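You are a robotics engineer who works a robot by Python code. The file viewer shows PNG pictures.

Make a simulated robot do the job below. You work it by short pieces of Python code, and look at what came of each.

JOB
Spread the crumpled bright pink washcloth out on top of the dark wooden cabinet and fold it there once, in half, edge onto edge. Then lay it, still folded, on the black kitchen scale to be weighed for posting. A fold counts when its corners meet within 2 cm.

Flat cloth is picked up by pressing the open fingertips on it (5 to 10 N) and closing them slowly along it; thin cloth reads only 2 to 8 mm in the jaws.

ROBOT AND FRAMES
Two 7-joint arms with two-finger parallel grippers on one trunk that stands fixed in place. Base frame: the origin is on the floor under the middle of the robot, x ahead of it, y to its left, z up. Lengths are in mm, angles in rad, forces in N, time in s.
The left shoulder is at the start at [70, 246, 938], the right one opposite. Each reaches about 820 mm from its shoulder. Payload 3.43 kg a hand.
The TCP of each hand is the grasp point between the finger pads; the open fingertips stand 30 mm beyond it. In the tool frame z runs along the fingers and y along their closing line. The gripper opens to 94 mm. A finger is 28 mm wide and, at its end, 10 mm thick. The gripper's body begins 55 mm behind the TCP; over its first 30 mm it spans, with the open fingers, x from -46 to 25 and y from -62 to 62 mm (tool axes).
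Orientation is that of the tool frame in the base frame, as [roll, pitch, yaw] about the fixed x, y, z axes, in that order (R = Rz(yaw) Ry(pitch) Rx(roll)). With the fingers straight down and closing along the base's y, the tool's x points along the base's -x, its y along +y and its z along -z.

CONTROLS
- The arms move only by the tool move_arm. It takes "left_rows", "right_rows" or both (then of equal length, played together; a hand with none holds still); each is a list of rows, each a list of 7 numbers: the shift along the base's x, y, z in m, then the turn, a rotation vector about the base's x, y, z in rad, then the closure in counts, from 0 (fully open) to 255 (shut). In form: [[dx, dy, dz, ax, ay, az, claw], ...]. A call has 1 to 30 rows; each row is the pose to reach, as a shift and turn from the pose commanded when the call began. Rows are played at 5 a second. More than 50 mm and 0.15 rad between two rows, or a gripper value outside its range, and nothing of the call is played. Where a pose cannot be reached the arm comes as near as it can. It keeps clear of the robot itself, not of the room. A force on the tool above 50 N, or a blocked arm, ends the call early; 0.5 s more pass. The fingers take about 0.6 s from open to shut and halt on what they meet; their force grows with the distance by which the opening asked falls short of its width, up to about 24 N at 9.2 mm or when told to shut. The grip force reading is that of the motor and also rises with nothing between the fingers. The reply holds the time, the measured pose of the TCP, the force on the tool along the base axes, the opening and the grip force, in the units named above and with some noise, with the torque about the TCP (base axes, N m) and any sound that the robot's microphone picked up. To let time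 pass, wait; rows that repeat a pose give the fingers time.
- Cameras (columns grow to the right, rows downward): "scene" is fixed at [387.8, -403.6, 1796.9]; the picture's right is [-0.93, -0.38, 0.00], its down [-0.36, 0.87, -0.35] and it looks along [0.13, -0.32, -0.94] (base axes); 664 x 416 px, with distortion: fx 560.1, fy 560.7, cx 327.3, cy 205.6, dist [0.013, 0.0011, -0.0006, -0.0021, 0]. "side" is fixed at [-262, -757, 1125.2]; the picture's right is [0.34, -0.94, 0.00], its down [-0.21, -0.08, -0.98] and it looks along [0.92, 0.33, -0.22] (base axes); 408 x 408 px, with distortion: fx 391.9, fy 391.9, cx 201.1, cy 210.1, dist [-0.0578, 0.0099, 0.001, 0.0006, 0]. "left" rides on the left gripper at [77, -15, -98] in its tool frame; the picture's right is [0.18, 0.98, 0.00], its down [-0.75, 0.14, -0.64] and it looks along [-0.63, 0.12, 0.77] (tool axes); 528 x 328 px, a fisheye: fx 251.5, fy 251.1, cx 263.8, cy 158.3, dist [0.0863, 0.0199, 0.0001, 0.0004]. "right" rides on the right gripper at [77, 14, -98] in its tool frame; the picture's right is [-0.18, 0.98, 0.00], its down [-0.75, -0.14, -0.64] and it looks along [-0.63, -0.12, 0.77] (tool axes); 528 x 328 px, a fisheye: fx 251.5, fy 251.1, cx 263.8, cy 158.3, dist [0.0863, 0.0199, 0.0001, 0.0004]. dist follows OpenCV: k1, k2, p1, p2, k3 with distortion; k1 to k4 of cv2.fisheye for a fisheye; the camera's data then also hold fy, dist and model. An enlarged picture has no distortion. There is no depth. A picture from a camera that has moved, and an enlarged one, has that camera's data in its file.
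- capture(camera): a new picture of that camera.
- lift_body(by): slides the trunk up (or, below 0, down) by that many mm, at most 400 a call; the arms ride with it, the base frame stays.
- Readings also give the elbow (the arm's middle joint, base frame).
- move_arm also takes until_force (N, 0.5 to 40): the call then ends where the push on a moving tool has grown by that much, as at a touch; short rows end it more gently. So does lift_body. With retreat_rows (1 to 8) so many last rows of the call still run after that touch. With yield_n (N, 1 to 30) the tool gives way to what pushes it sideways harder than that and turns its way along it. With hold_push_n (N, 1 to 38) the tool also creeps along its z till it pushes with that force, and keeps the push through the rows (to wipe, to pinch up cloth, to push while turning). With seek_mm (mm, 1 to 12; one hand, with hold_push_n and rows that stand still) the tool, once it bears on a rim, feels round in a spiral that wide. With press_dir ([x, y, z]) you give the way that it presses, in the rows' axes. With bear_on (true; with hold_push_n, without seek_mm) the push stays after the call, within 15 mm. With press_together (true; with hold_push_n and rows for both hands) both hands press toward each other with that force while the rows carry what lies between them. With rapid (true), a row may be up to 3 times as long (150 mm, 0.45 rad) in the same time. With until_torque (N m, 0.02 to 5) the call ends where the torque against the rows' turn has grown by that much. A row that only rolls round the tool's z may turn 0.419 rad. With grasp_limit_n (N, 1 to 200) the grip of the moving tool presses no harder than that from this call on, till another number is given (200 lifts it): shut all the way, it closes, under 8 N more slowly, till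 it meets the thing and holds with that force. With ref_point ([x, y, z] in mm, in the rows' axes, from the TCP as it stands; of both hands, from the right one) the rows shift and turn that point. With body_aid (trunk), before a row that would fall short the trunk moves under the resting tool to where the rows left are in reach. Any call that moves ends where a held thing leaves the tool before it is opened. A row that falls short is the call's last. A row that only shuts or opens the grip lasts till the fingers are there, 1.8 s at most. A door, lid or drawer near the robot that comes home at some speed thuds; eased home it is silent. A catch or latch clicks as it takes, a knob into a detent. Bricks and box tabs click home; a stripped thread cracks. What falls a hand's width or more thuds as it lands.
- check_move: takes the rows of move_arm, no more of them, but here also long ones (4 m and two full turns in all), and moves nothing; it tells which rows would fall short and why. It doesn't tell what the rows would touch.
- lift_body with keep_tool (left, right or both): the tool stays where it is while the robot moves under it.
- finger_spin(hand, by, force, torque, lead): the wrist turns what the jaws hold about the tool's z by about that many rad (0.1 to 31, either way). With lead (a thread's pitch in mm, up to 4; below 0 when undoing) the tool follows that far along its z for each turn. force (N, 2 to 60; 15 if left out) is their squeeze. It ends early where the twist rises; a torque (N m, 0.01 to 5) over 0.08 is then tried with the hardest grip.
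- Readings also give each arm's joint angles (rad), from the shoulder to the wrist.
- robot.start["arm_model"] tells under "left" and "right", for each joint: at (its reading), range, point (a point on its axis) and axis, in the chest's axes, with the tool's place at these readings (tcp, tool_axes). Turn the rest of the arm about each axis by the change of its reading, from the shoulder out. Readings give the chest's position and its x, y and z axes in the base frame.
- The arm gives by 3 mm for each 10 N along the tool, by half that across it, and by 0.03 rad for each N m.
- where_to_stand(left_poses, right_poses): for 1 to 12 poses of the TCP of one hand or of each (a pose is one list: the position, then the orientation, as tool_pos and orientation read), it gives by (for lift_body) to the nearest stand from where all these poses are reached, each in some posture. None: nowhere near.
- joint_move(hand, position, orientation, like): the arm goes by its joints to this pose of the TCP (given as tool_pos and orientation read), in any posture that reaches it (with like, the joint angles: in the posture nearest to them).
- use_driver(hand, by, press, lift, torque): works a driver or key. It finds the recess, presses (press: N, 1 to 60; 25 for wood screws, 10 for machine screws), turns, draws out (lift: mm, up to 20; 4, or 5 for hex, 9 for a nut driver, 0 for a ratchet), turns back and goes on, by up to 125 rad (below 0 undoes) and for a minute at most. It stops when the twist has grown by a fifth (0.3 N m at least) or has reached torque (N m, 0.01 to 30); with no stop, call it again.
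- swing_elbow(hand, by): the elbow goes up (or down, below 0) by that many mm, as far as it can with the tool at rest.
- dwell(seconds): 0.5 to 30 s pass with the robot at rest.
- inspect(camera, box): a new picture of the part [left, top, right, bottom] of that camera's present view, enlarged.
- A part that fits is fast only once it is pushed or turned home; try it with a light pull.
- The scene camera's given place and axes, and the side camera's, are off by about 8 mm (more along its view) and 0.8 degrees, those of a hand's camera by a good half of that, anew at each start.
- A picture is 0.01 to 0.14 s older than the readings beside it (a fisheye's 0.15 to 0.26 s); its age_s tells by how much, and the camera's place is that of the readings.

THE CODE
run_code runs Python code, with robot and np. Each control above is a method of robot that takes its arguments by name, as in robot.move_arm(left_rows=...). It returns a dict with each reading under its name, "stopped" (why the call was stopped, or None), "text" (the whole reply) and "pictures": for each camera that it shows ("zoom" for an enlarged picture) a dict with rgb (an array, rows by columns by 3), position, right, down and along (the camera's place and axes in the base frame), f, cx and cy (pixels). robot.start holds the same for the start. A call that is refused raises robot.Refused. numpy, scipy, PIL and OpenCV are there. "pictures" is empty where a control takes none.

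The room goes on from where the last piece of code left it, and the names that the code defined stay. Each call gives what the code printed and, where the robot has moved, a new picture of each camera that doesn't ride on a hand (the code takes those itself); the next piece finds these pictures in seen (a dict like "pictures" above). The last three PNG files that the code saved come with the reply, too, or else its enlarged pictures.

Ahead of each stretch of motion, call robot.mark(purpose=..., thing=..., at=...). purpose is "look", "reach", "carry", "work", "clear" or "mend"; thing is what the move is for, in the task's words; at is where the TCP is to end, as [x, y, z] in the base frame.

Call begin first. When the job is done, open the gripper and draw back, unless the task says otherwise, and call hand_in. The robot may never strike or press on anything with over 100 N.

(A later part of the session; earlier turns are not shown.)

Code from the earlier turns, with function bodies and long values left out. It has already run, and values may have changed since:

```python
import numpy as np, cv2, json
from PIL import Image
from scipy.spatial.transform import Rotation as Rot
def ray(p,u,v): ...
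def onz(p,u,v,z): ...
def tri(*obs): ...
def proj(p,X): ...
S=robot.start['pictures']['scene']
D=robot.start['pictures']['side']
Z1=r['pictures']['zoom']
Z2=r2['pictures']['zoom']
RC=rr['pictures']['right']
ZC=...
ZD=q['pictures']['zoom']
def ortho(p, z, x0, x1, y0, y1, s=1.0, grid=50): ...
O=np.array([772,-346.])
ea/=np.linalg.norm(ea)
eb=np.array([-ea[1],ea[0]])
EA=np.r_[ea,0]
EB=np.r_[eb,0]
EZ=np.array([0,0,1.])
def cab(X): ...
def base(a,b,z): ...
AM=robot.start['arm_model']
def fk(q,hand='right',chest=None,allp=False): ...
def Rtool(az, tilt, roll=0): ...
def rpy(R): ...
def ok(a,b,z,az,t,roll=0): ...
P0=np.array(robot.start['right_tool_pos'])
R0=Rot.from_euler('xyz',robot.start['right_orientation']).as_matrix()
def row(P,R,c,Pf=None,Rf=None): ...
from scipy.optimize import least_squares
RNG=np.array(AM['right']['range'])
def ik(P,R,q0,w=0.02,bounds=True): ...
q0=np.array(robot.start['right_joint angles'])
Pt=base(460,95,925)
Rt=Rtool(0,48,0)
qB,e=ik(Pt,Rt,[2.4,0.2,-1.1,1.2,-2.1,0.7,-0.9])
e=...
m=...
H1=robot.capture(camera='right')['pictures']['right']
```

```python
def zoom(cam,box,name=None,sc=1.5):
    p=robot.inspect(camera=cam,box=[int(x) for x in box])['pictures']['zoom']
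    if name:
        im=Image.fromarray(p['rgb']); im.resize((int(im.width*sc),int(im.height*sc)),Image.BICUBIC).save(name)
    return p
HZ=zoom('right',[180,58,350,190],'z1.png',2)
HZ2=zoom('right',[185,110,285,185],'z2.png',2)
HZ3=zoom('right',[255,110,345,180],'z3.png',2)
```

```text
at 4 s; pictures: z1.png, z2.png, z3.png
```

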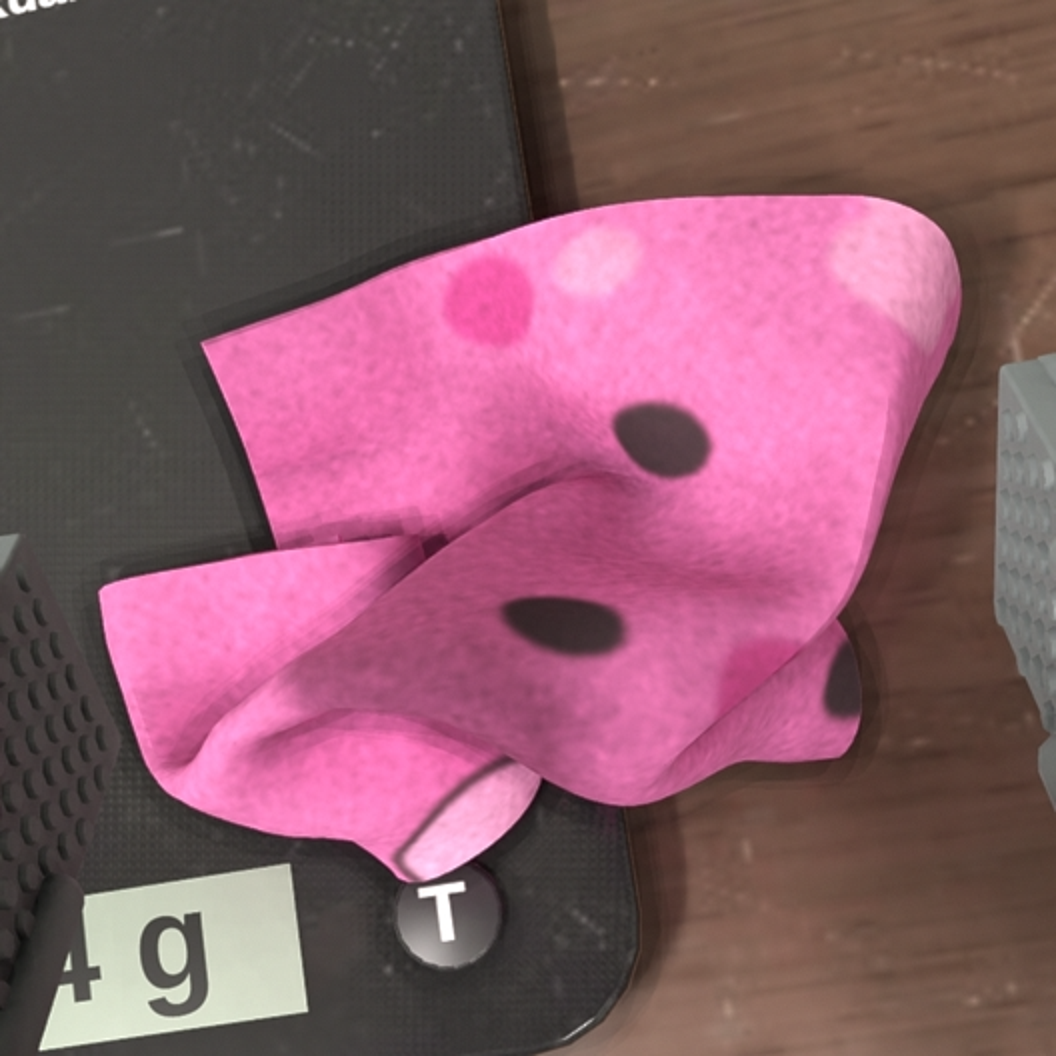

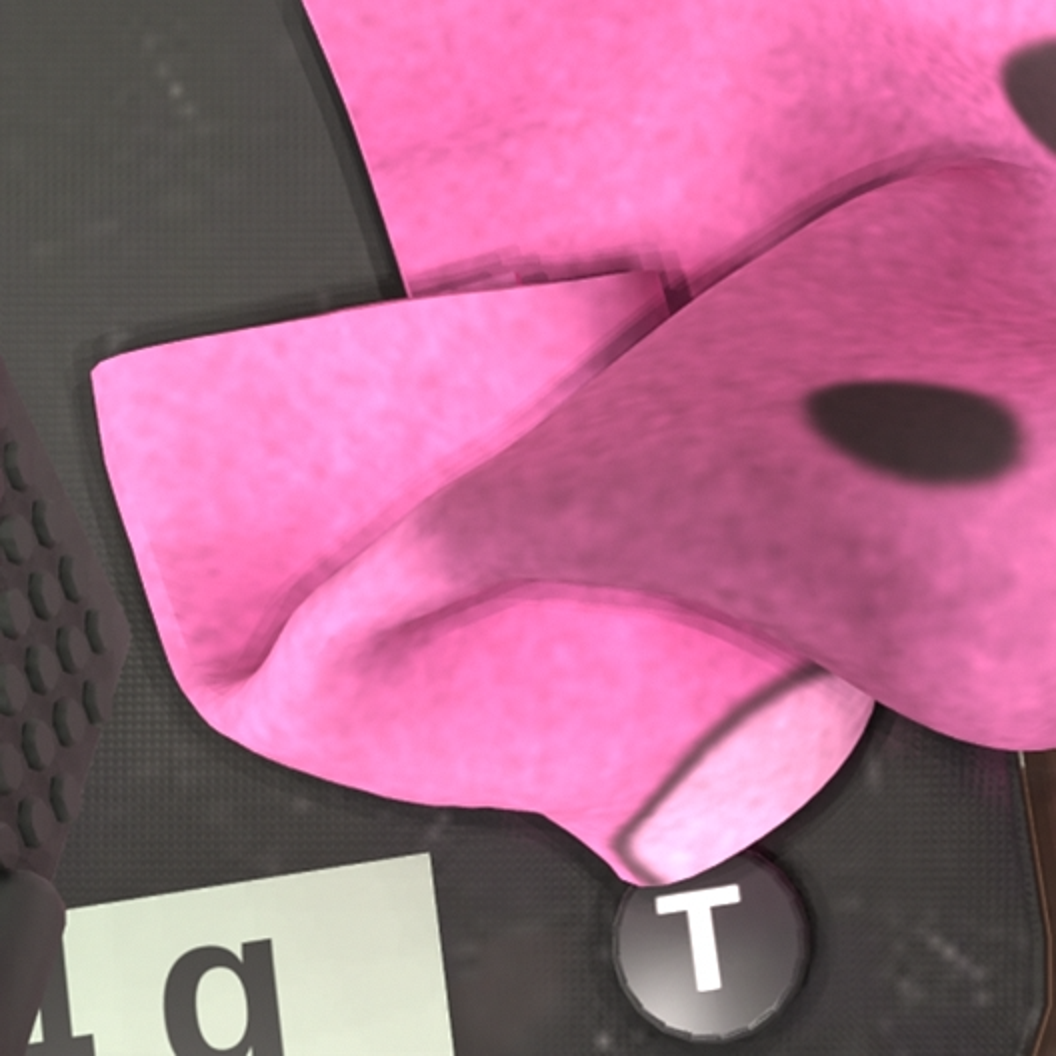

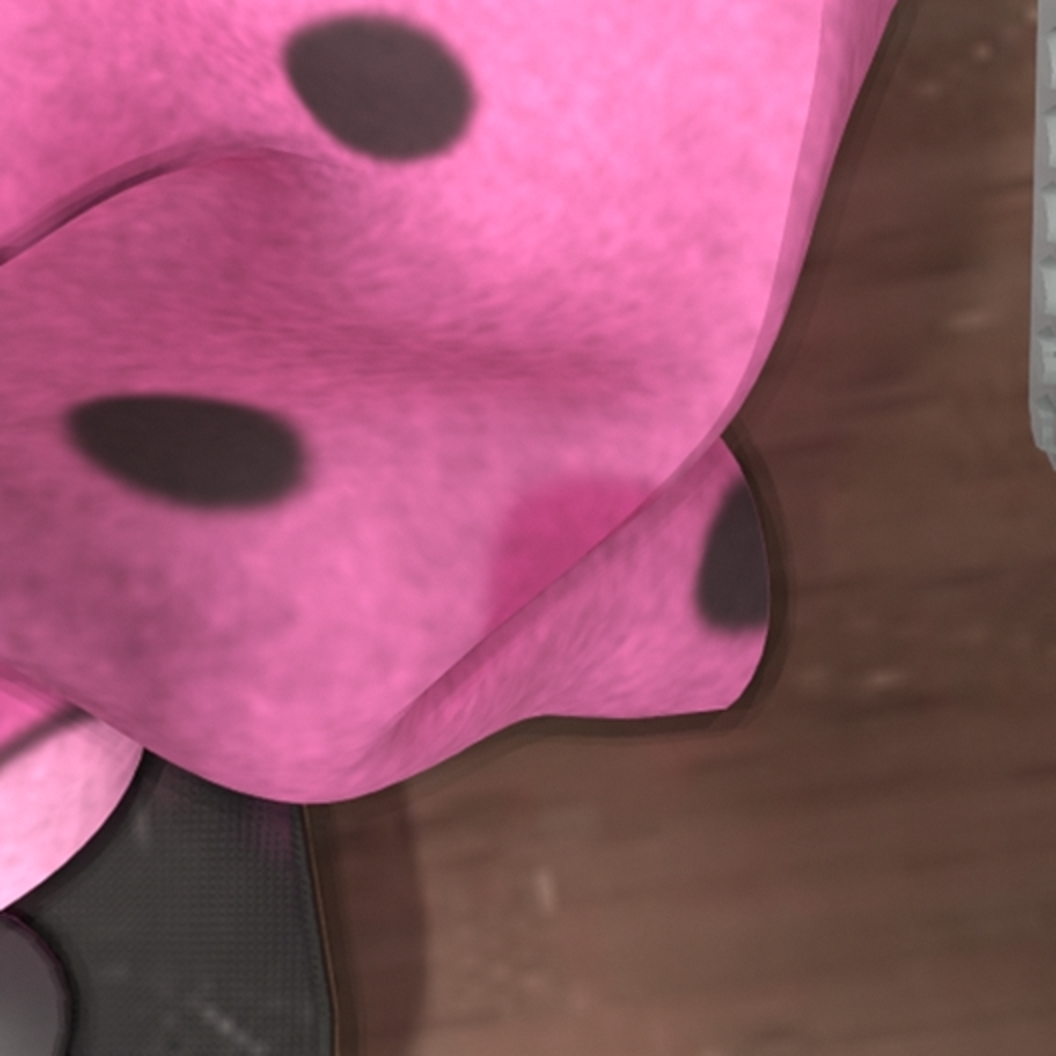

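```python
def T(*o):
    X,e=tri(*o); return cab(X),e
print('C1',T((HZ,203/2,344/2),(ZD,335/2,233/2)),T((HZ,203/2,344/2),(ZC,187,153),(ZD,335/2,233/2)))
print('T',T((HZ,447/2,912/2),(ZD,66/2,428/2)),T((HZ,447/2,912/2),(ZC,330,360),(ZD,66/2,428/2)))
print('pale',T((HZ,595/2,262/2),(ZD,550/2,318/2)))
print('pink',T((HZ,488/2,300/2),(ZD,483/2,338/2)),T((HZ,488/2,300/2),(ZC,293,118)))
print('C2',T((HZ,100/2,590/2),(ZC,163,258)))
print('notch',T((HZ,425/2,540/2),(ZC,293,211)))
print('dot',T((HZ,661/2,440/2),(ZC,375,158)),'dot3',T((HZ,565/2,625/2),(ZC,366,220)))
print('spot',T((H1,721/2,36/2),(Z1,489,29)), cab(onz(H1,721/2,36/2,798)),cab(onz(Z1,489,29,798)))
print('spotL',T((H1,124/2,511/2),(S,192.5,308)), cab(onz(H1,124/2,511/2,798)),cab(onz(S,192.5,308,798)))
print('spotR',T((H1,1031/2,139/2),(S,462,126)), cab(onz(H1,1031/2,139/2,798)),cab(onz(S,462,126,798)))
# left edge from C1: candidates along the hand ray shown in the side view
for z in (820,825,830,835,840):
    X=onz(HZ,250/2,480/2,z); print(z,cab(X),proj(ZD,X)*2, proj(ZC,X))
# finger tips in the hand picture
Pm=np.array(m['right_tool_pos']);Rm=Rot.from_euler('xyz',m['right_orientation']).as_matrix()
im=np.array(Image.fromarray(H1['rgb']).resize((1584,984),Image.BICUBIC))
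for sx in(-14,14):
  for y in (-57,-47,47,57):
    for z in (30,0):
      u,v=proj(H1,Pm+Rm@[sx,y,z])[0]; cv2.circle(im,(int((u+.5)*3),int((v+.5)*3)),3,(0,255,0) if z else (255,255,0),-1)
Image.fromarray(im).save('z1.png')
```

```text
C1 (array([411.5, 176.7, 840.5]), [3.8, 3.8]) (array([412.8, 177.2, 841.8]), [5.3, 3.1, 2.4])
T (array([435.3,  85.3, 820.1]), [3.4, 3.4]) (array([435.9,  86.6, 821. ]), [4.6, 2.8, 2.5])
pale (array([472.5, 177.7, 841. ]), [3.0, 3.0])
pink (array([454.5, 179.4, 830.4]), [2.6, 2.6]) (array([455.4, 171.6, 849.8]), [3.4, 3.4])
C2 (array([391.3, 138.3, 847.4]), [2.8, 2.8])
notch (array([442. , 134.6, 856.6]), [2.5, 2.5])
dot (array([475.7, 137.9, 870.6]), [2.2, 2.2]) dot3 (array([461.5, 112.3, 884.1]), [1.4, 1.4])
spot (array([590.2, 276.3, 772.1]), [1.2, 1.2]) [578.4 257.8 798. ] [584.3 262.9 798. ]
spotL (array([162. ,  23.6, 804. ]), [3.4, 3.4]) [156.9  19.4 798. ] [159.7  28.3 798. ]
spotR (array([770. , 176.7, 795.7]), [1.1, 1.1]) [766.9 174.6 798. ] [769.2 177.  798. ]
820 [408.4 158.4 820. ] [[234.84065736 330.24285764]] [[194.42990196 229.28835474]]
825 [409.9 156.5 825. ] [[234.50759088 312.04823937]] [[199.05154614 227.30006273]]
830 [411.3 154.6 830. ] [[234.17204905 293.71839833]] [[203.71842377 225.2923107 ]]
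835 [412.8 152.8 835. ] [[233.83400416 275.25182142]] [[208.4312022  223.26481155]]
840 [414.2 150.9 840. ] [[233.4934281  256.64697289]] [[213.19056196 221.21727249]]
at 4 s; pictures: z1.png
```

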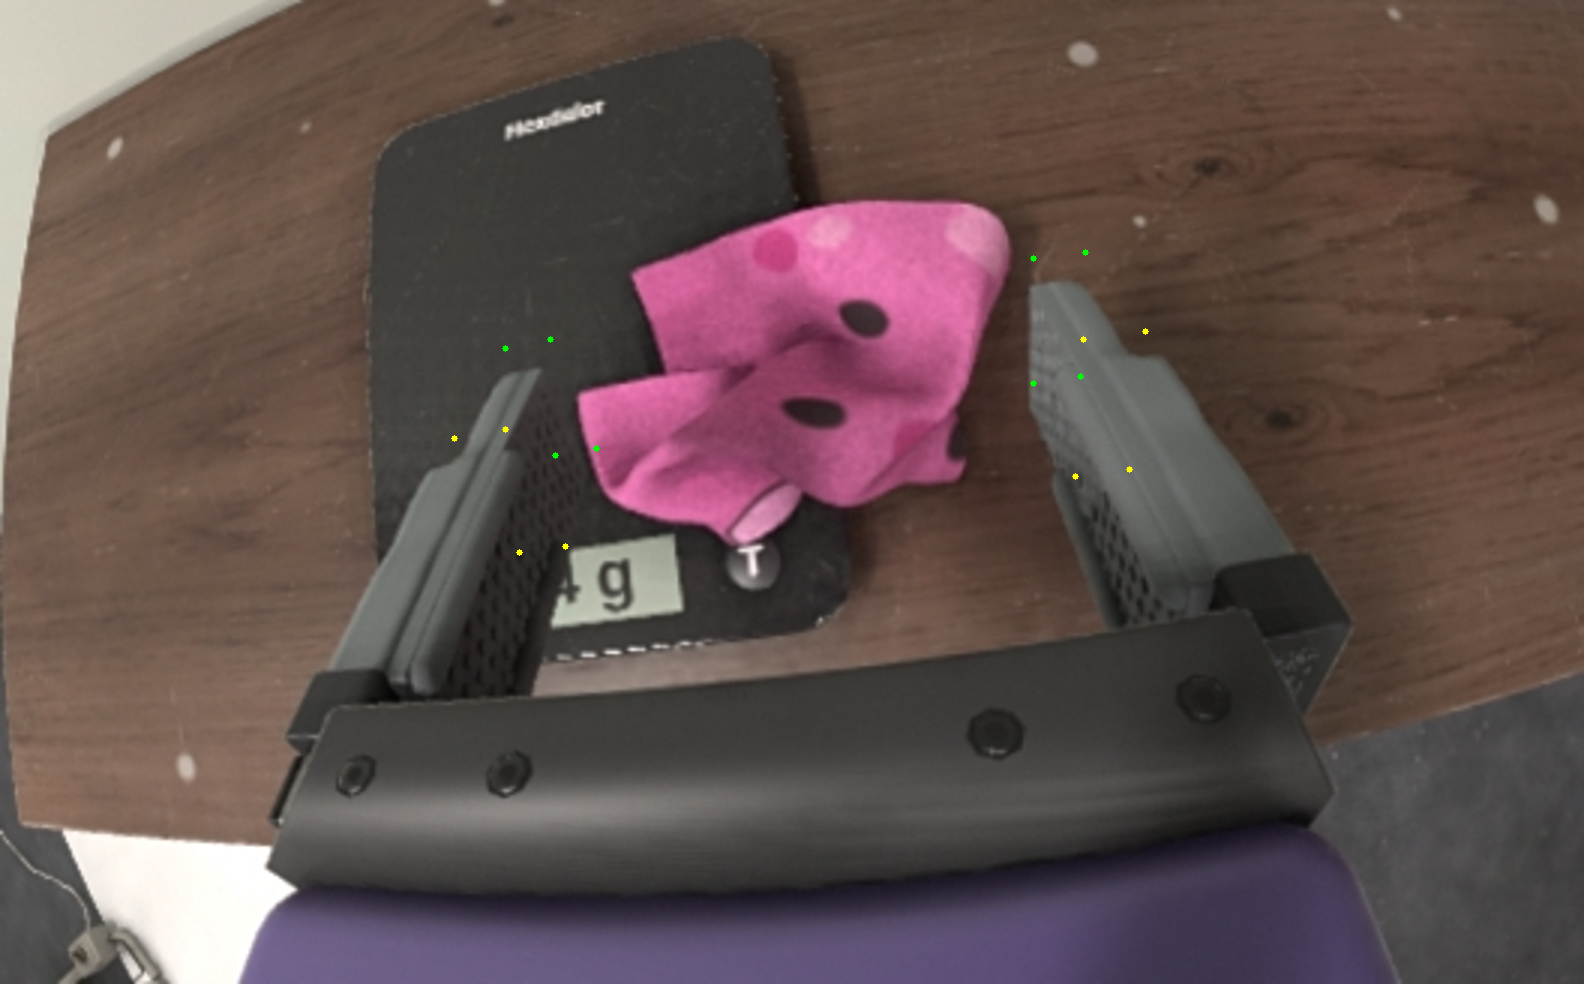

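```python
def pose(m): return np.array(m['right_tool_pos']),Rot.from_euler('xyz',m['right_orientation']).as_matrix()
for p in (H1,HZ,HZ2,HZ3): p['cam']='h';p['Rt']=Rm;p['Pt']=Pm
RC['cam']='h';RC['Rt']=R0;RC['Pt']=P0
for p in (S,Z1,ZC): p['cam']='s'
for p in (D,Z2,ZD): p['cam']='d'
def blob(p,u,v,r=5,dark=False):
    g=p['rgb'].astype(float).mean(2);u=int(round(u));v=int(round(v))
    w=g[max(v-r,0):v+r+1,max(u-r,0):u+r+1]
    if dark:w=-w
    th=(np.median(w)+w.max())/2; k=np.clip(w-th,0,None); yy,xx=np.mgrid[max(v-r,0):v+r+1,max(u-r,0):u+r+1]
    return (k*xx).sum()/k.sum(),(k*yy).sum()/k.sum()
def B(p,u,v,r=5): return (p,)+blob(p,u,v,r)
PTS=[('t',[B(Z1,563,313,14),B(Z2,185,309,14),B(RC,59,132)]),
('t',[B(S,103,160),B(Z2,146,96,7),B(H1,38,49,4)]),
('t',[B(Z1,156,28,9),B(ZD,331,109,14)]),
('t',[B(Z1,489,29,10),B(H1,360,18,7)]),
('t',[B(S,192.5,308),B(H1,62,255,6)]),
('t',[B(S,462,126),B(H1,515,69,6)]),
('t',[B(Z1,38,115,6),B(H1,102,42,3),B(ZD,128,59,7)]),
('t',[B(Z1,530,108,5),B(H1,380,73,3)]),
('t',[(S,57,156),(D,302,221),(H1,16,45)]),
('f',[(HZ,203/2,344/2),(ZC,187,153),(ZD,335/2,233/2)]),
('f',[(HZ,447/2,912/2),(ZC,330,360),(ZD,66/2,428/2)]),
('f',[(HZ,595/2,262/2),(ZC,337,96),(ZD,550/2,318/2)]),
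]
FING=[(H1,1033/3-.5,286/3-.5,[14,1,30]),(H1,1031/3-.5,410/3-.5,[-14,1,30]),(H1,541/3-.5,369/3-.5,[14,-1,30]),(HZ,118/2,745/2,[-14,-1,30])]
print([proj(H1,Pm+Rm@[14,s*47,30])*3 for s in (1,-1)])
CAL={'h':np.zeros(6),'s':np.zeros(6),'d':np.zeros(6)}
def cray(p,u,v,cal=None):
    cal=CAL if cal is None else cal
    o,d=ray(p,u,v);c=cal[p['cam']];Rr=p['Rt'] if p['cam']=='h' else np.eye(3)
    return o+Rr@c[:3],Rot.from_rotvec(Rr@c[3:]).apply(d)
def adjust(ztab=None):
    global CAL,ZT
    X0=[tri(*o)[0] for k,o in PTS]
    def f(x):
        cal={'h':x[:6],'s':x[6:12],'d':x[12:18]};zt=x[18];res=[]
        for k,sg in (('h',(4,.008)),('s',(7,.012)),('d',(7,.012))): res+=list(cal[k][:3]/sg[0])+list(cal[k][3:]/sg[1])
        if ztab is not None: res.append((zt-ztab)/0.7)
        for i,(k,o) in enumerate(PTS):
            X=x[19+3*i:22+3*i]
            if k=='t':res.append((X[2]-zt)/0.3)
            for p,u,v in o:
                oo,d=cray(p,u,v,cal);e=X-oo;L=np.linalg.norm(e);res+=list(np.cross(d,e)/(0.6+L*(0.003 if p['cam']=='h' else 0.0003)))
        for p,u,v,t in FING:
            oo,d=cray(p,u,v,cal);X=p['Pt']+p['Rt']@[t[0],t[1]*47,t[2]];res+=list(np.cross(d,X-oo)/1.0)
        return np.array(res)
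    s=least_squares(f,np.r_[np.zeros(18),798,np.ravel(X0)],x_scale=np.r_[[1,1,1,.002,.002,.002]*3,np.ones(1+3*len(PTS))])
    x=s.x;CAL={'h':x[:6],'s':x[6:12],'d':x[12:18]};ZT=x[18]
    print('cost',s.cost,'ztab',ZT,{k:(v[:3].round(1),np.degrees(v[3:]).round(2)) for k,v in CAL.items()})
    return [cab(x[19+3*i:22+3*i]) for i in range(len(PTS))]
print(adjust())
def fix(p):
    q=dict(p);c=CAL[p['cam']];Rr=p['Rt'] if p['cam']=='h' else np.eye(3);Q=Rot.from_rotvec(Rr@c[3:])
    q['position']=np.array(p['position'])+Rr@c[:3]
    for k in('right','down','along'):q[k]=Q.apply(p[k])
    return q
def T(*o):
    X,e=tri(*[(fix(p),u,v) for p,u,v in o]); return cab(X),e
print('C2',T((HZ,100/2,590/2),(ZC,163,258)),'notch',T((HZ,425/2,540/2),(ZC,293,211)),'pink',T((HZ,488/2,300/2),(ZD,483/2,338/2)))
```

```text
[array([[1031.75174024,  257.47322387]]), array([[548.83995379, 338.12135392]])]
cost 2.433609096697971 ztab 796.9338172573116 {'h': (array([2.7, 2.1, 5. ]), array([0.03, 0.08, 0.29])), 's': (array([0.1, 1.8, 1. ]), array([0.06, 0.01, 0.32])), 'd': (array([-0.7, -0.7, -0.8]), array([-0.33, -0.05,  0.28]))}
[array([540.1,  28.8, 796.9]), array([ 76.8, 367.5, 797. ]), array([339.6, 359.1, 796.9]), array([579.9, 263.3, 796.9]), array([156. ,  26.4, 796.9]), array([765.7, 179.3, 796.9]), array([233.1, 321.1, 796.9]), array([582.2, 189. , 796.9]), array([ -3.9, 409.1, 796.9]), array([410.9, 179.5, 840.2]), array([433.8,  89. , 817.8]), array([472.3, 179.8, 841.8])]
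C2 (array([388. , 145.4, 833.2]), [0.2, 0.2]) notch (array([440.5, 144.6, 834. ]), [0.1, 0.1]) pink (array([454.3, 181.6, 830.9]), [0.8, 0.8])
at 4 s; pictures: none, as the robot has not moved
```

```python
from scipy.spatial.transform import Slerp
from scipy.interpolate import PchipInterpolator, CubicSpline
CMD={'P':Pt.copy(),'R':Rt.copy(),'c':0.}
def cl(w): return float(np.clip((94-w)/94*255,0,255))
def plan(wps,v=30,w=0.12,n=None,ease=True):
    # wps: list of (P,R,claw); smooth path through them
    Ps=[CMD['P']]+[np.array(x[0],float) for x in wps];Rs=[CMD['R']]+[x[1] for x in wps];cs=[CMD['c']]+[x[2] for x in wps]
    d=[max(np.linalg.norm(Ps[i+1]-Ps[i])/v,Rot.from_matrix(Rs[i+1]@Rs[i].T).magnitude()/w,1e-3) for i in range(len(wps))]
    t=np.r_[0,np.cumsum(d)]
    if n is None: n=int(np.ceil(t[-1]))+(1 if ease else 0)
    s=np.arange(1,n+1)/n
    if ease: s=0.65*s+0.35*(0.5-0.5*np.cos(np.pi*s))
    s=np.clip(s*t[-1],0,t[-1])
    Pc=np.array([cab(p) if False else np.r_[(p[:2]-O)@ea,(p[:2]-O)@eb,p[2]] for p in Ps])
    Pi=PchipInterpolator(t,Pc)(s);Ri=Slerp(t,Rot.from_matrix(np.array(Rs)))(s).as_matrix();ci=np.interp(s,t,cs)
    return [(base(*Pi[i]),Ri[i],float(ci[i])) for i in range(n)]
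def rows_of(path): return [[float(x) for x in row(P,R,c,CMD['P'],CMD['R'])] for P,R,c in path]
def brief(m):
    P,R=pose(m); z=R[:,2]
    F=np.array(m['right_force'])
    print('t',m['time'],'tcp',cab(P),'tilt',round(np.degrees(np.arccos(-z[2])),1),'F(a,b,z)',np.round([F@EA,F@EB,F[2]],1),'w',m['right_grip_width'],'gf',m['right_gripper_force'],'q',m['right_joint angles'],'chest',m['chest position'][2],'stopped',m['stopped'])
    ex=[l for l in m['text'].split('\n') if not l.startswith(('left_','right_','time','trunk','chest'))]
    if ex: print(ex)
def go(path,check=True,**kw):
    global LAST
    rows=rows_of(path)
    if check:
        c=robot.check_move(right_rows=rows)['text']
        if 'every row' not in c: print('NOT MOVED:',c); return None
    m=robot.move_arm(right_rows=rows,**kw);LAST=m
    if m['stopped'] or 'hold_push_n' in kw:
        P,R=pose(m);CMD.update(P=P,R=(path[-1][1] if Rot.from_matrix(R@path[-1][1].T).magnitude()<0.03 else R),c=path[-1][2])
    else: CMD.update(P=path[-1][0],R=path[-1][1],c=path[-1][2])
    brief(m);return m
def hand(name=None,sc=2):
    q=robot.capture(camera='right');p=q['pictures']['right'];p['cam']='h';p['Pt'],p['Rt']=pose(LAST)
    if name: Image.fromarray(p['rgb']).resize((528*sc,328*sc),Image.BICUBIC).save(name)
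    return p
def zoom(cam,box,name=None,sc=1.5):
    p=robot.inspect(camera=cam,box=[int(x) for x in box])['pictures']['zoom'];p['cam']={'right':'h','scene':'s','side':'d','left':'l'}[cam]
    if cam=='right': p['Pt'],p['Rt']=pose(LAST)
    if name:
        im=Image.fromarray(p['rgb']); im.resize((int(im.width*sc),int(im.height*sc)),Image.BICUBIC).save(name)
    return p
Rg=Rtool(0,40,0)
robot.mark(purpose='reach',thing='corner of the pink washcloth',at=[float(x) for x in base(420,163,850)])
path=plan([(base(428,140,890),Rtool(0,42,0),cl(50)),(base(420,162,857),Rg,cl(50))],v=22)
m=go(path)
H2=hand('z1.png'); zoom('side',[290,200,400,310],'z2.png',2);
```

```text
t 6.1 tcp [420.7 161.4 856.4] tilt 39.9 F(a,b,z) [-0.6  0.1 -0.4] w 50.1 gf 0.1 q [1.972, 0.386, -1.136, 0.796, -2.262, 0.909, -0.602] chest 939.8 stopped None
["right joints allow a turn about the tool's z of: [3.665, -2.618]"]
at 6 s; pictures: scene, side, z1.png, z2.png
```

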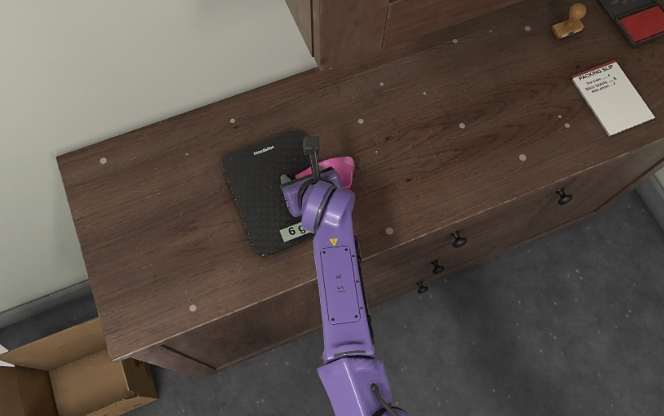

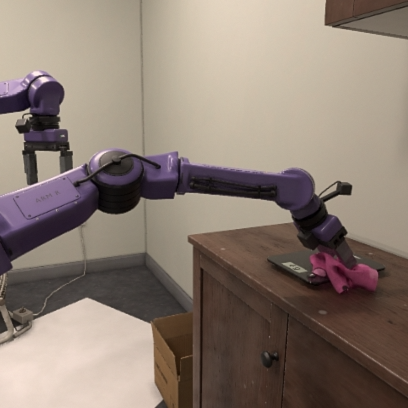

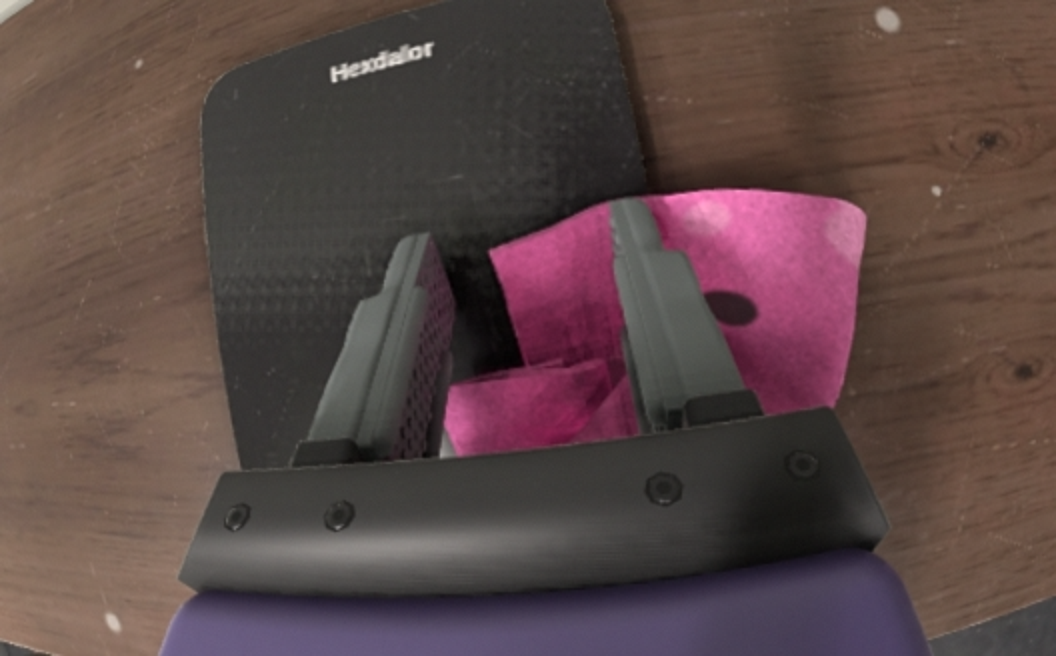

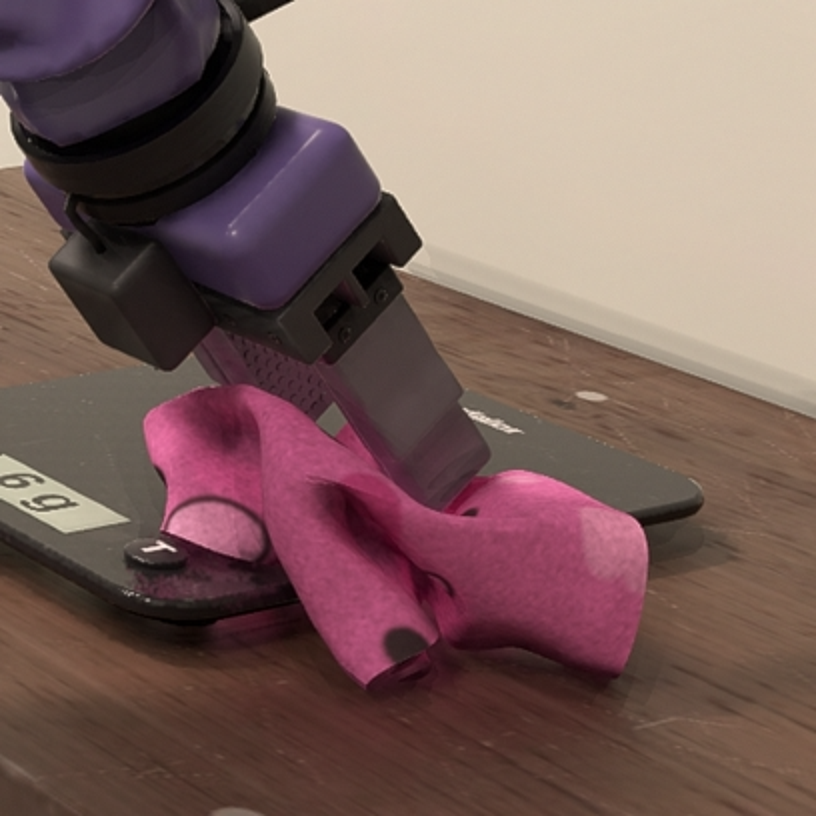

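```python
m=go(plan([(base(421,164,849),Rg,cl(50))],n=2,ease=False),until_force=3)
P=CMD['P'];c=cab(P)
m=go(plan([(base(c[0]+13,c[1],c[2]),Rg,255)],n=7,ease=False)+[(base(c[0]+13,c[1],c[2]),Rg,255)])
H3=hand('z1.png'); zoom('side',[290,200,400,310],'z2.png',2);
```

```text
t 7.3 tcp [419.5 163.1 852.7] tilt 39.9 F(a,b,z) [-0.1 -1.  -0.3] w 50.1 gf 0.2 q [1.957, 0.396, -1.134, 0.775, -2.257, 0.908, -0.593] chest 939.7 stopped stopped in row 2 (right hand): the force on the tool changed by as much as was asked; the commanded pose now lies on the row's line, as far along as the tool got
["right joints allow a turn about the tool's z of: [3.665, -2.618]", "stopped in row 2 (right hand): the force on the tool changed by as much as was asked; the commanded pose now lies on the row's line, as far along as the tool got"]
t 9.8 tcp [433.6 163.  852.9] tilt 40.0 F(a,b,z) [-0.2  0.6  0.1] w 4.1 gf 19.7 q [1.97, 0.417, -1.133, 0.785, -2.25, 0.902, -0.628] chest 939.8 stopped None
["right joints allow a turn about the tool's z of: [3.665, -2.618]"]
at 10 s; pictures: scene, side, z1.png, z2.png
```

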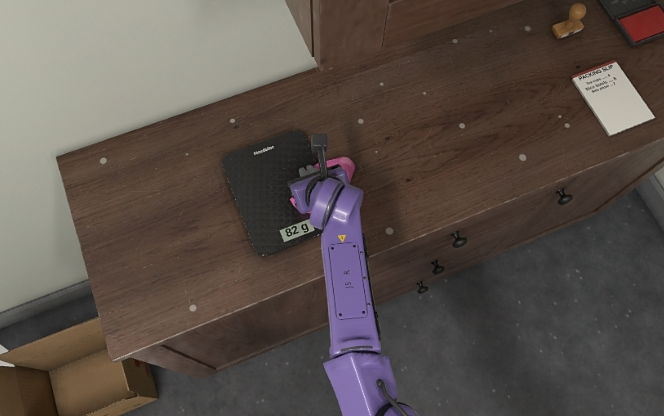

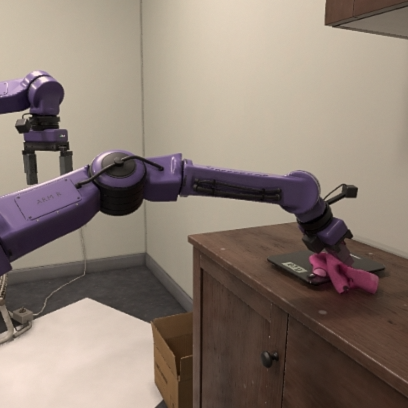

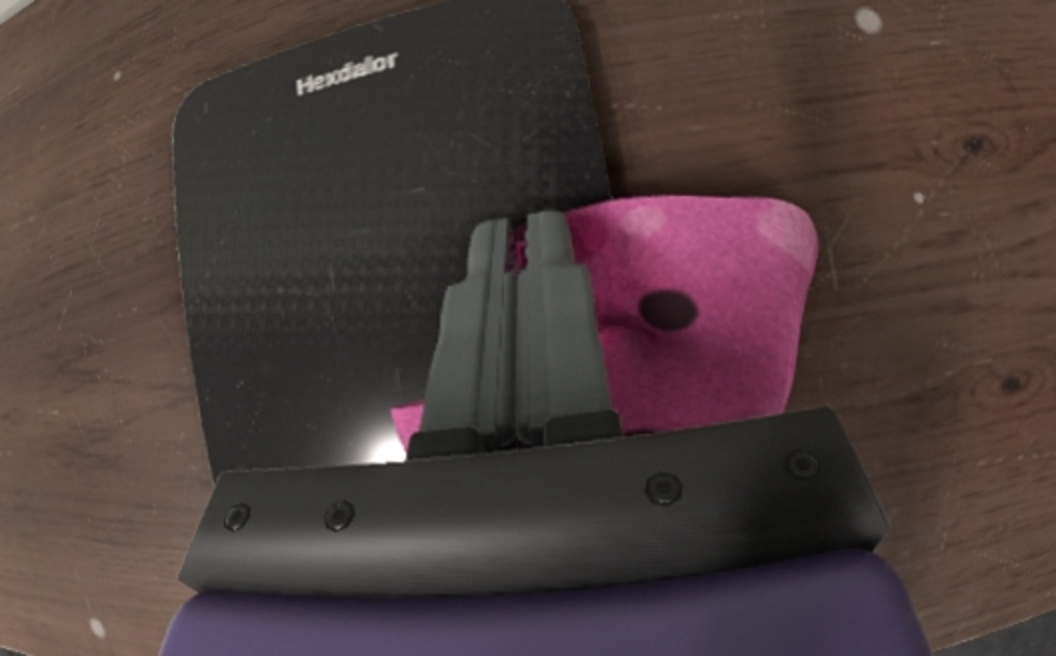

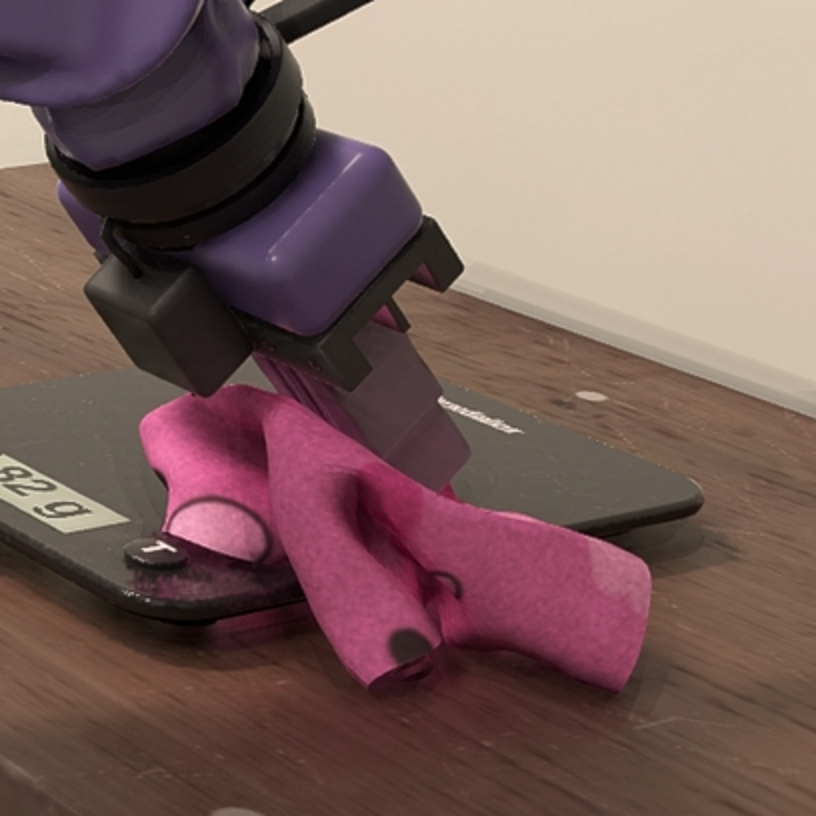

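```python
robot.mark(purpose='carry',thing='pink washcloth',at=[float(x) for x in base(545,105,1085)])
m=go(plan([(base(450,150,930),Rtool(2,42,0),255),(base(500,120,1030),Rtool(6,45,0),255),(base(545,105,1085),Rtool(10,48,0),255)],v=26))
H4=hand('z1.png'); D4=zoom('side',[280,90,408,310],'z2.png',2); S4=zoom('scene',[290,100,440,250],'z3.png',1.5)
```

```text
t 12.8 tcp [ 549.1  106.2 1087.5] tilt 48.0 F(a,b,z) [ 0.4  0.7 -0.5] w 4.1 gf 20.0 q [2.367, 0.372, -1.485, 0.815, -2.454, 1.155, -0.639] chest 939.8 stopped None
["right joints allow a turn about the tool's z of: [3.84, -2.443]"]
at 14 s; pictures: scene, side, z1.png, z2.png, z3.png
```

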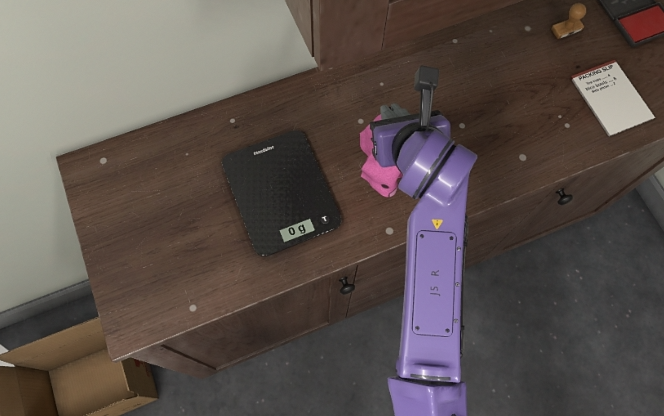

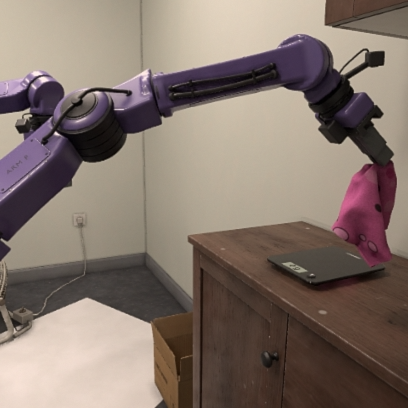

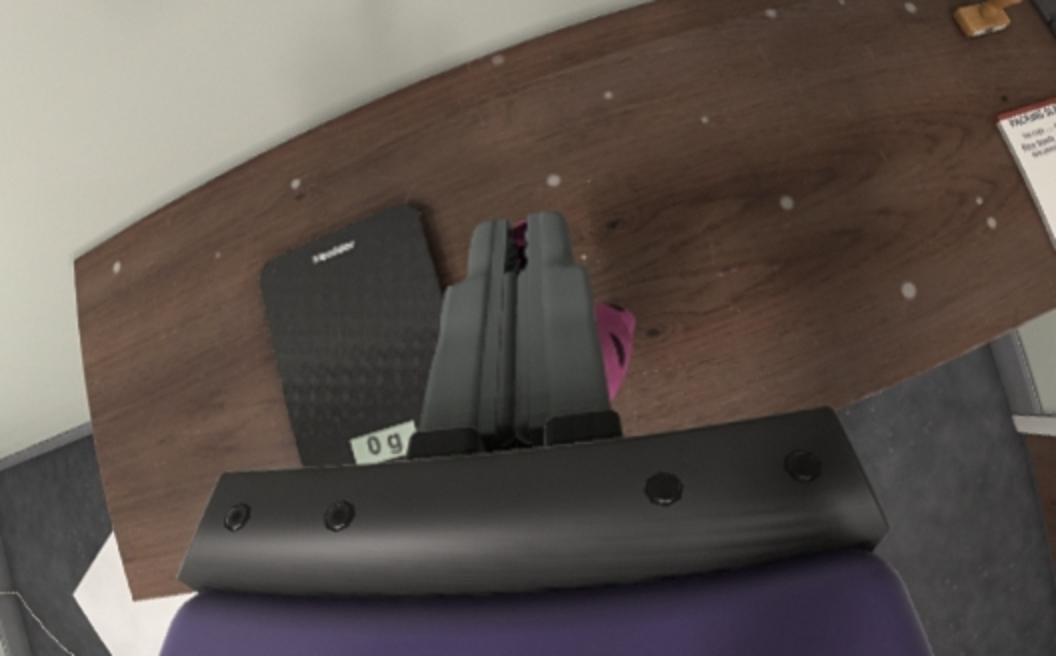

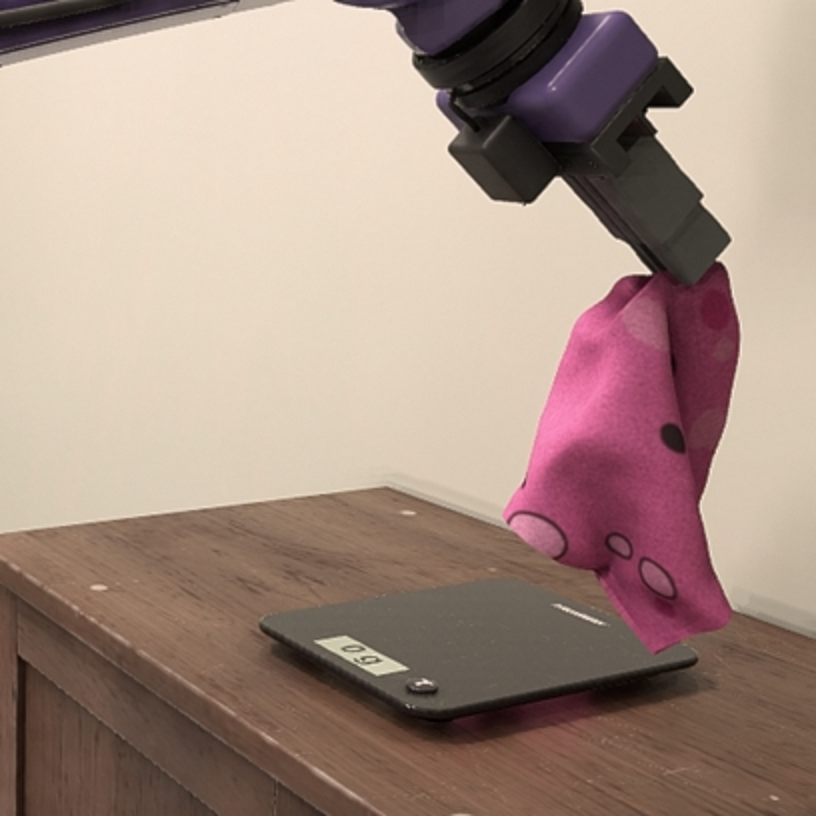

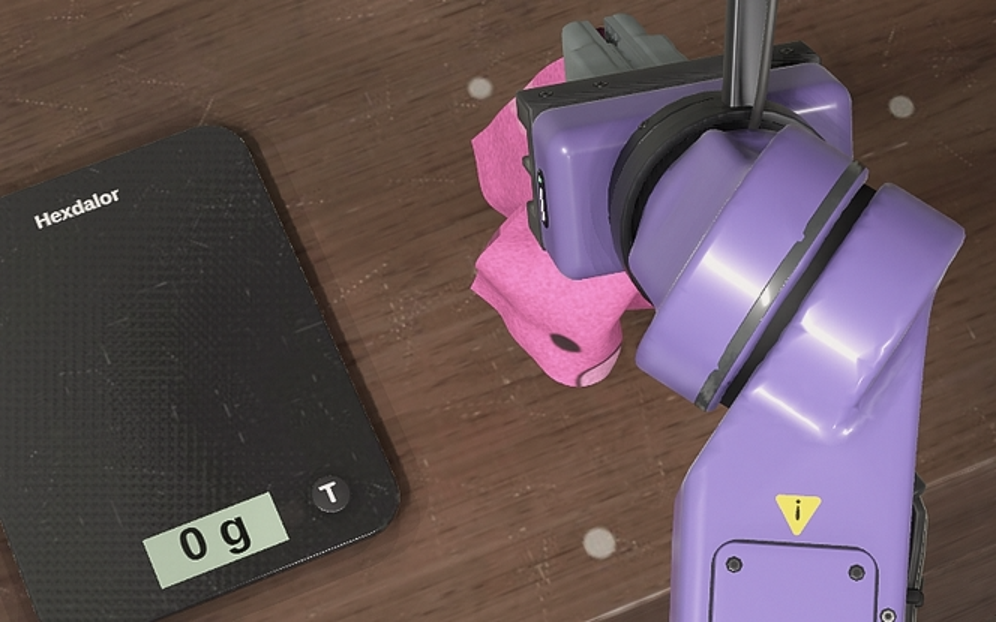

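```python
D5=zoom('side',[335,145,408,215],'z1.png',2.3); D6=zoom('side',[328,200,400,272],'z2.png',2.3); S5=zoom('scene',[345,105,420,205],'z3.png',1.8)
def onplane(p,u,v,n,val):
    o,d=ray(fix(p),u,v); n3={'a':EA,'b':EB,'z':EZ}[n]; ref=base(val if n=='a' else 0,val if n=='b' else 0,val if n=='z' else 0)
    return cab(o+d*((ref-o)@n3)/(d@n3))
for u,v in [(655,654),(730,620),(503,517),(630,277),(722,265),(597,570)]: print(onplane(D4,u/2,v/2,'a',555))
```

```text
[555.  126.8 872.5]
[555.  176.4 883.1]
[555.   23.  953.3]
[ 555.    85.2 1058.3]
[ 555.   142.2 1061.7]
[555.  83. 921.]
at 19 s; pictures: z1.png, z2.png, z3.png
```

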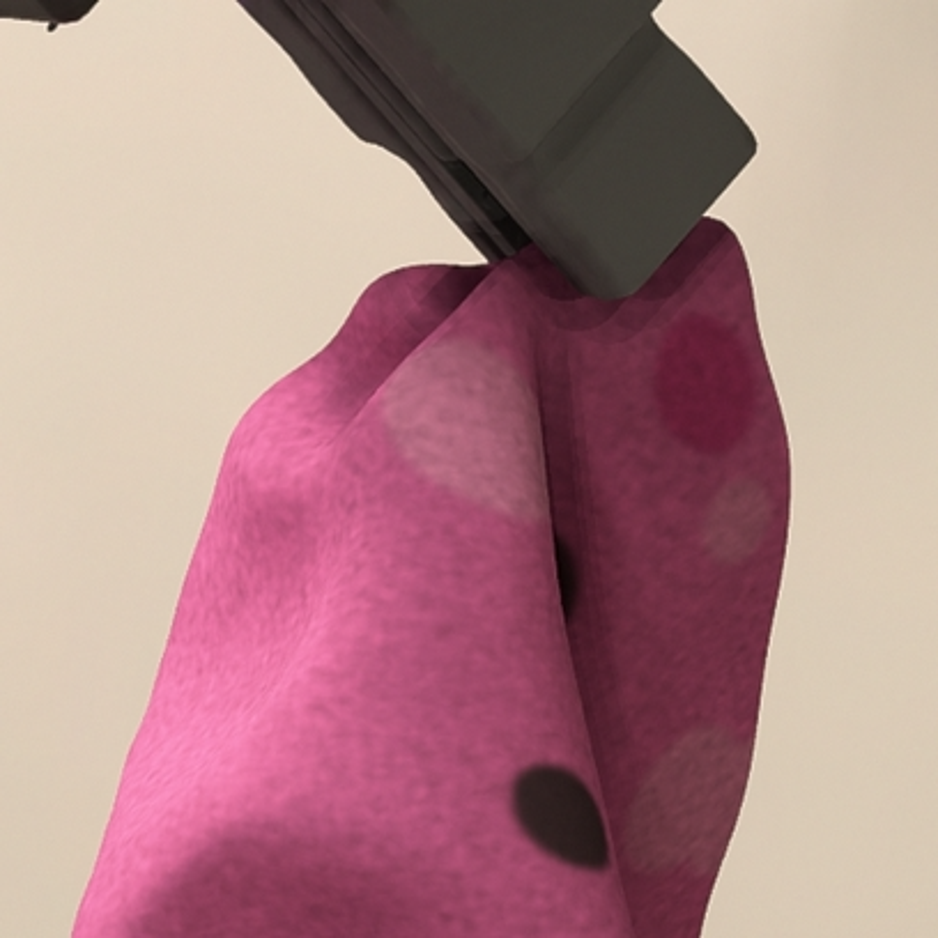

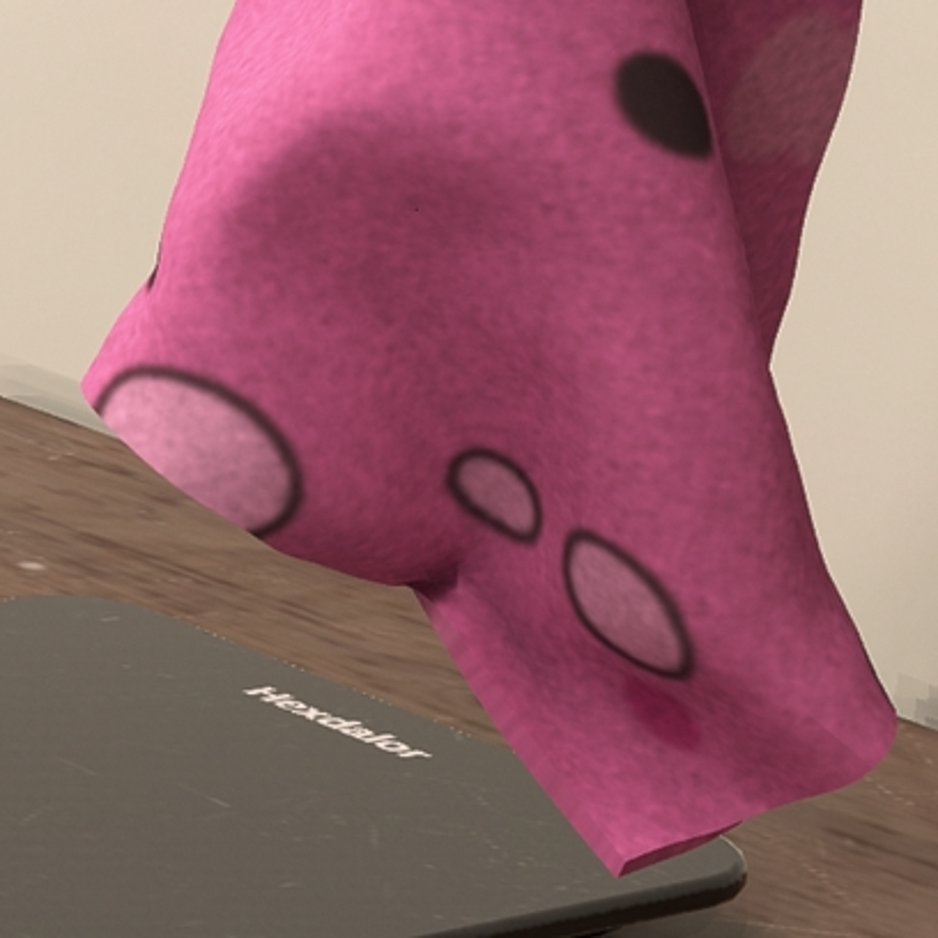

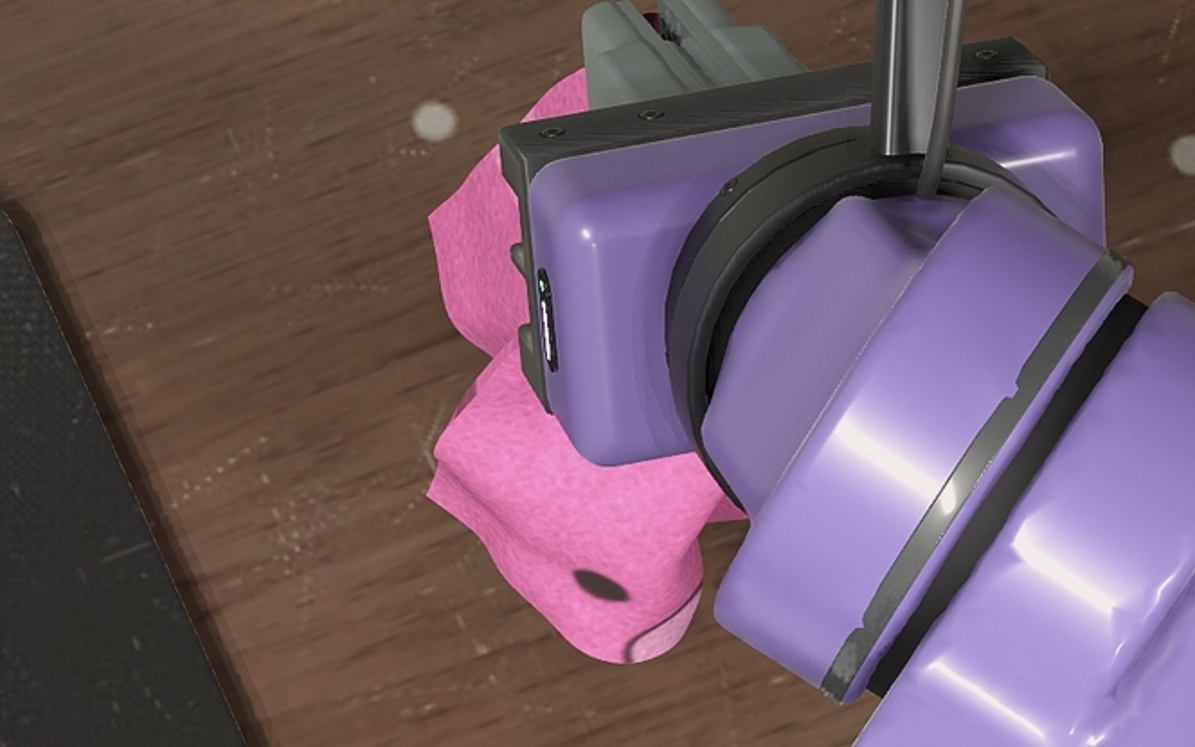

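```python
im=np.array(Image.fromarray(S5['rgb']).resize((1195,747),Image.BICUBIC))
for name,(u,v),col in [('low',(622,875),(0,255,0)),('r',(895,730),(255,255,0)),('l',(82,385),(0,255,255)),('notch',(415,588),(255,255,255))]:
    for a in range(500,640,20):
        X=onplane(D6,u/2.3,v/2.3,'a',a); q=proj(fix(S5),base(*X))[0]*1.8
        cv2.circle(im,(int(q[0]),int(q[1])),3,col,-1);cv2.putText(im,str(a),(int(q[0]),int(q[1])-5),0,0.35,col,1)
Image.fromarray(im).save('z1.png')
HZ4=zoom('right',[270,130,350,215],'z2.png',1.5)
print(T((H4,618/2,350/2),(D6,665/2.3,105/2.3)))
for a in (540,560,580,600): print(onplane(D6,622/2.3,875/2.3,'a',a))
```

```text
(array([574.7,  98.3, 987.8]), [1.7, 1.7])
[540.  149.7 861.3]
[560.  126.1 872.1]
[580.  102.6 882.9]
[600.   79.1 893.6]
at 19 s; pictures: z1.png, z2.png
```

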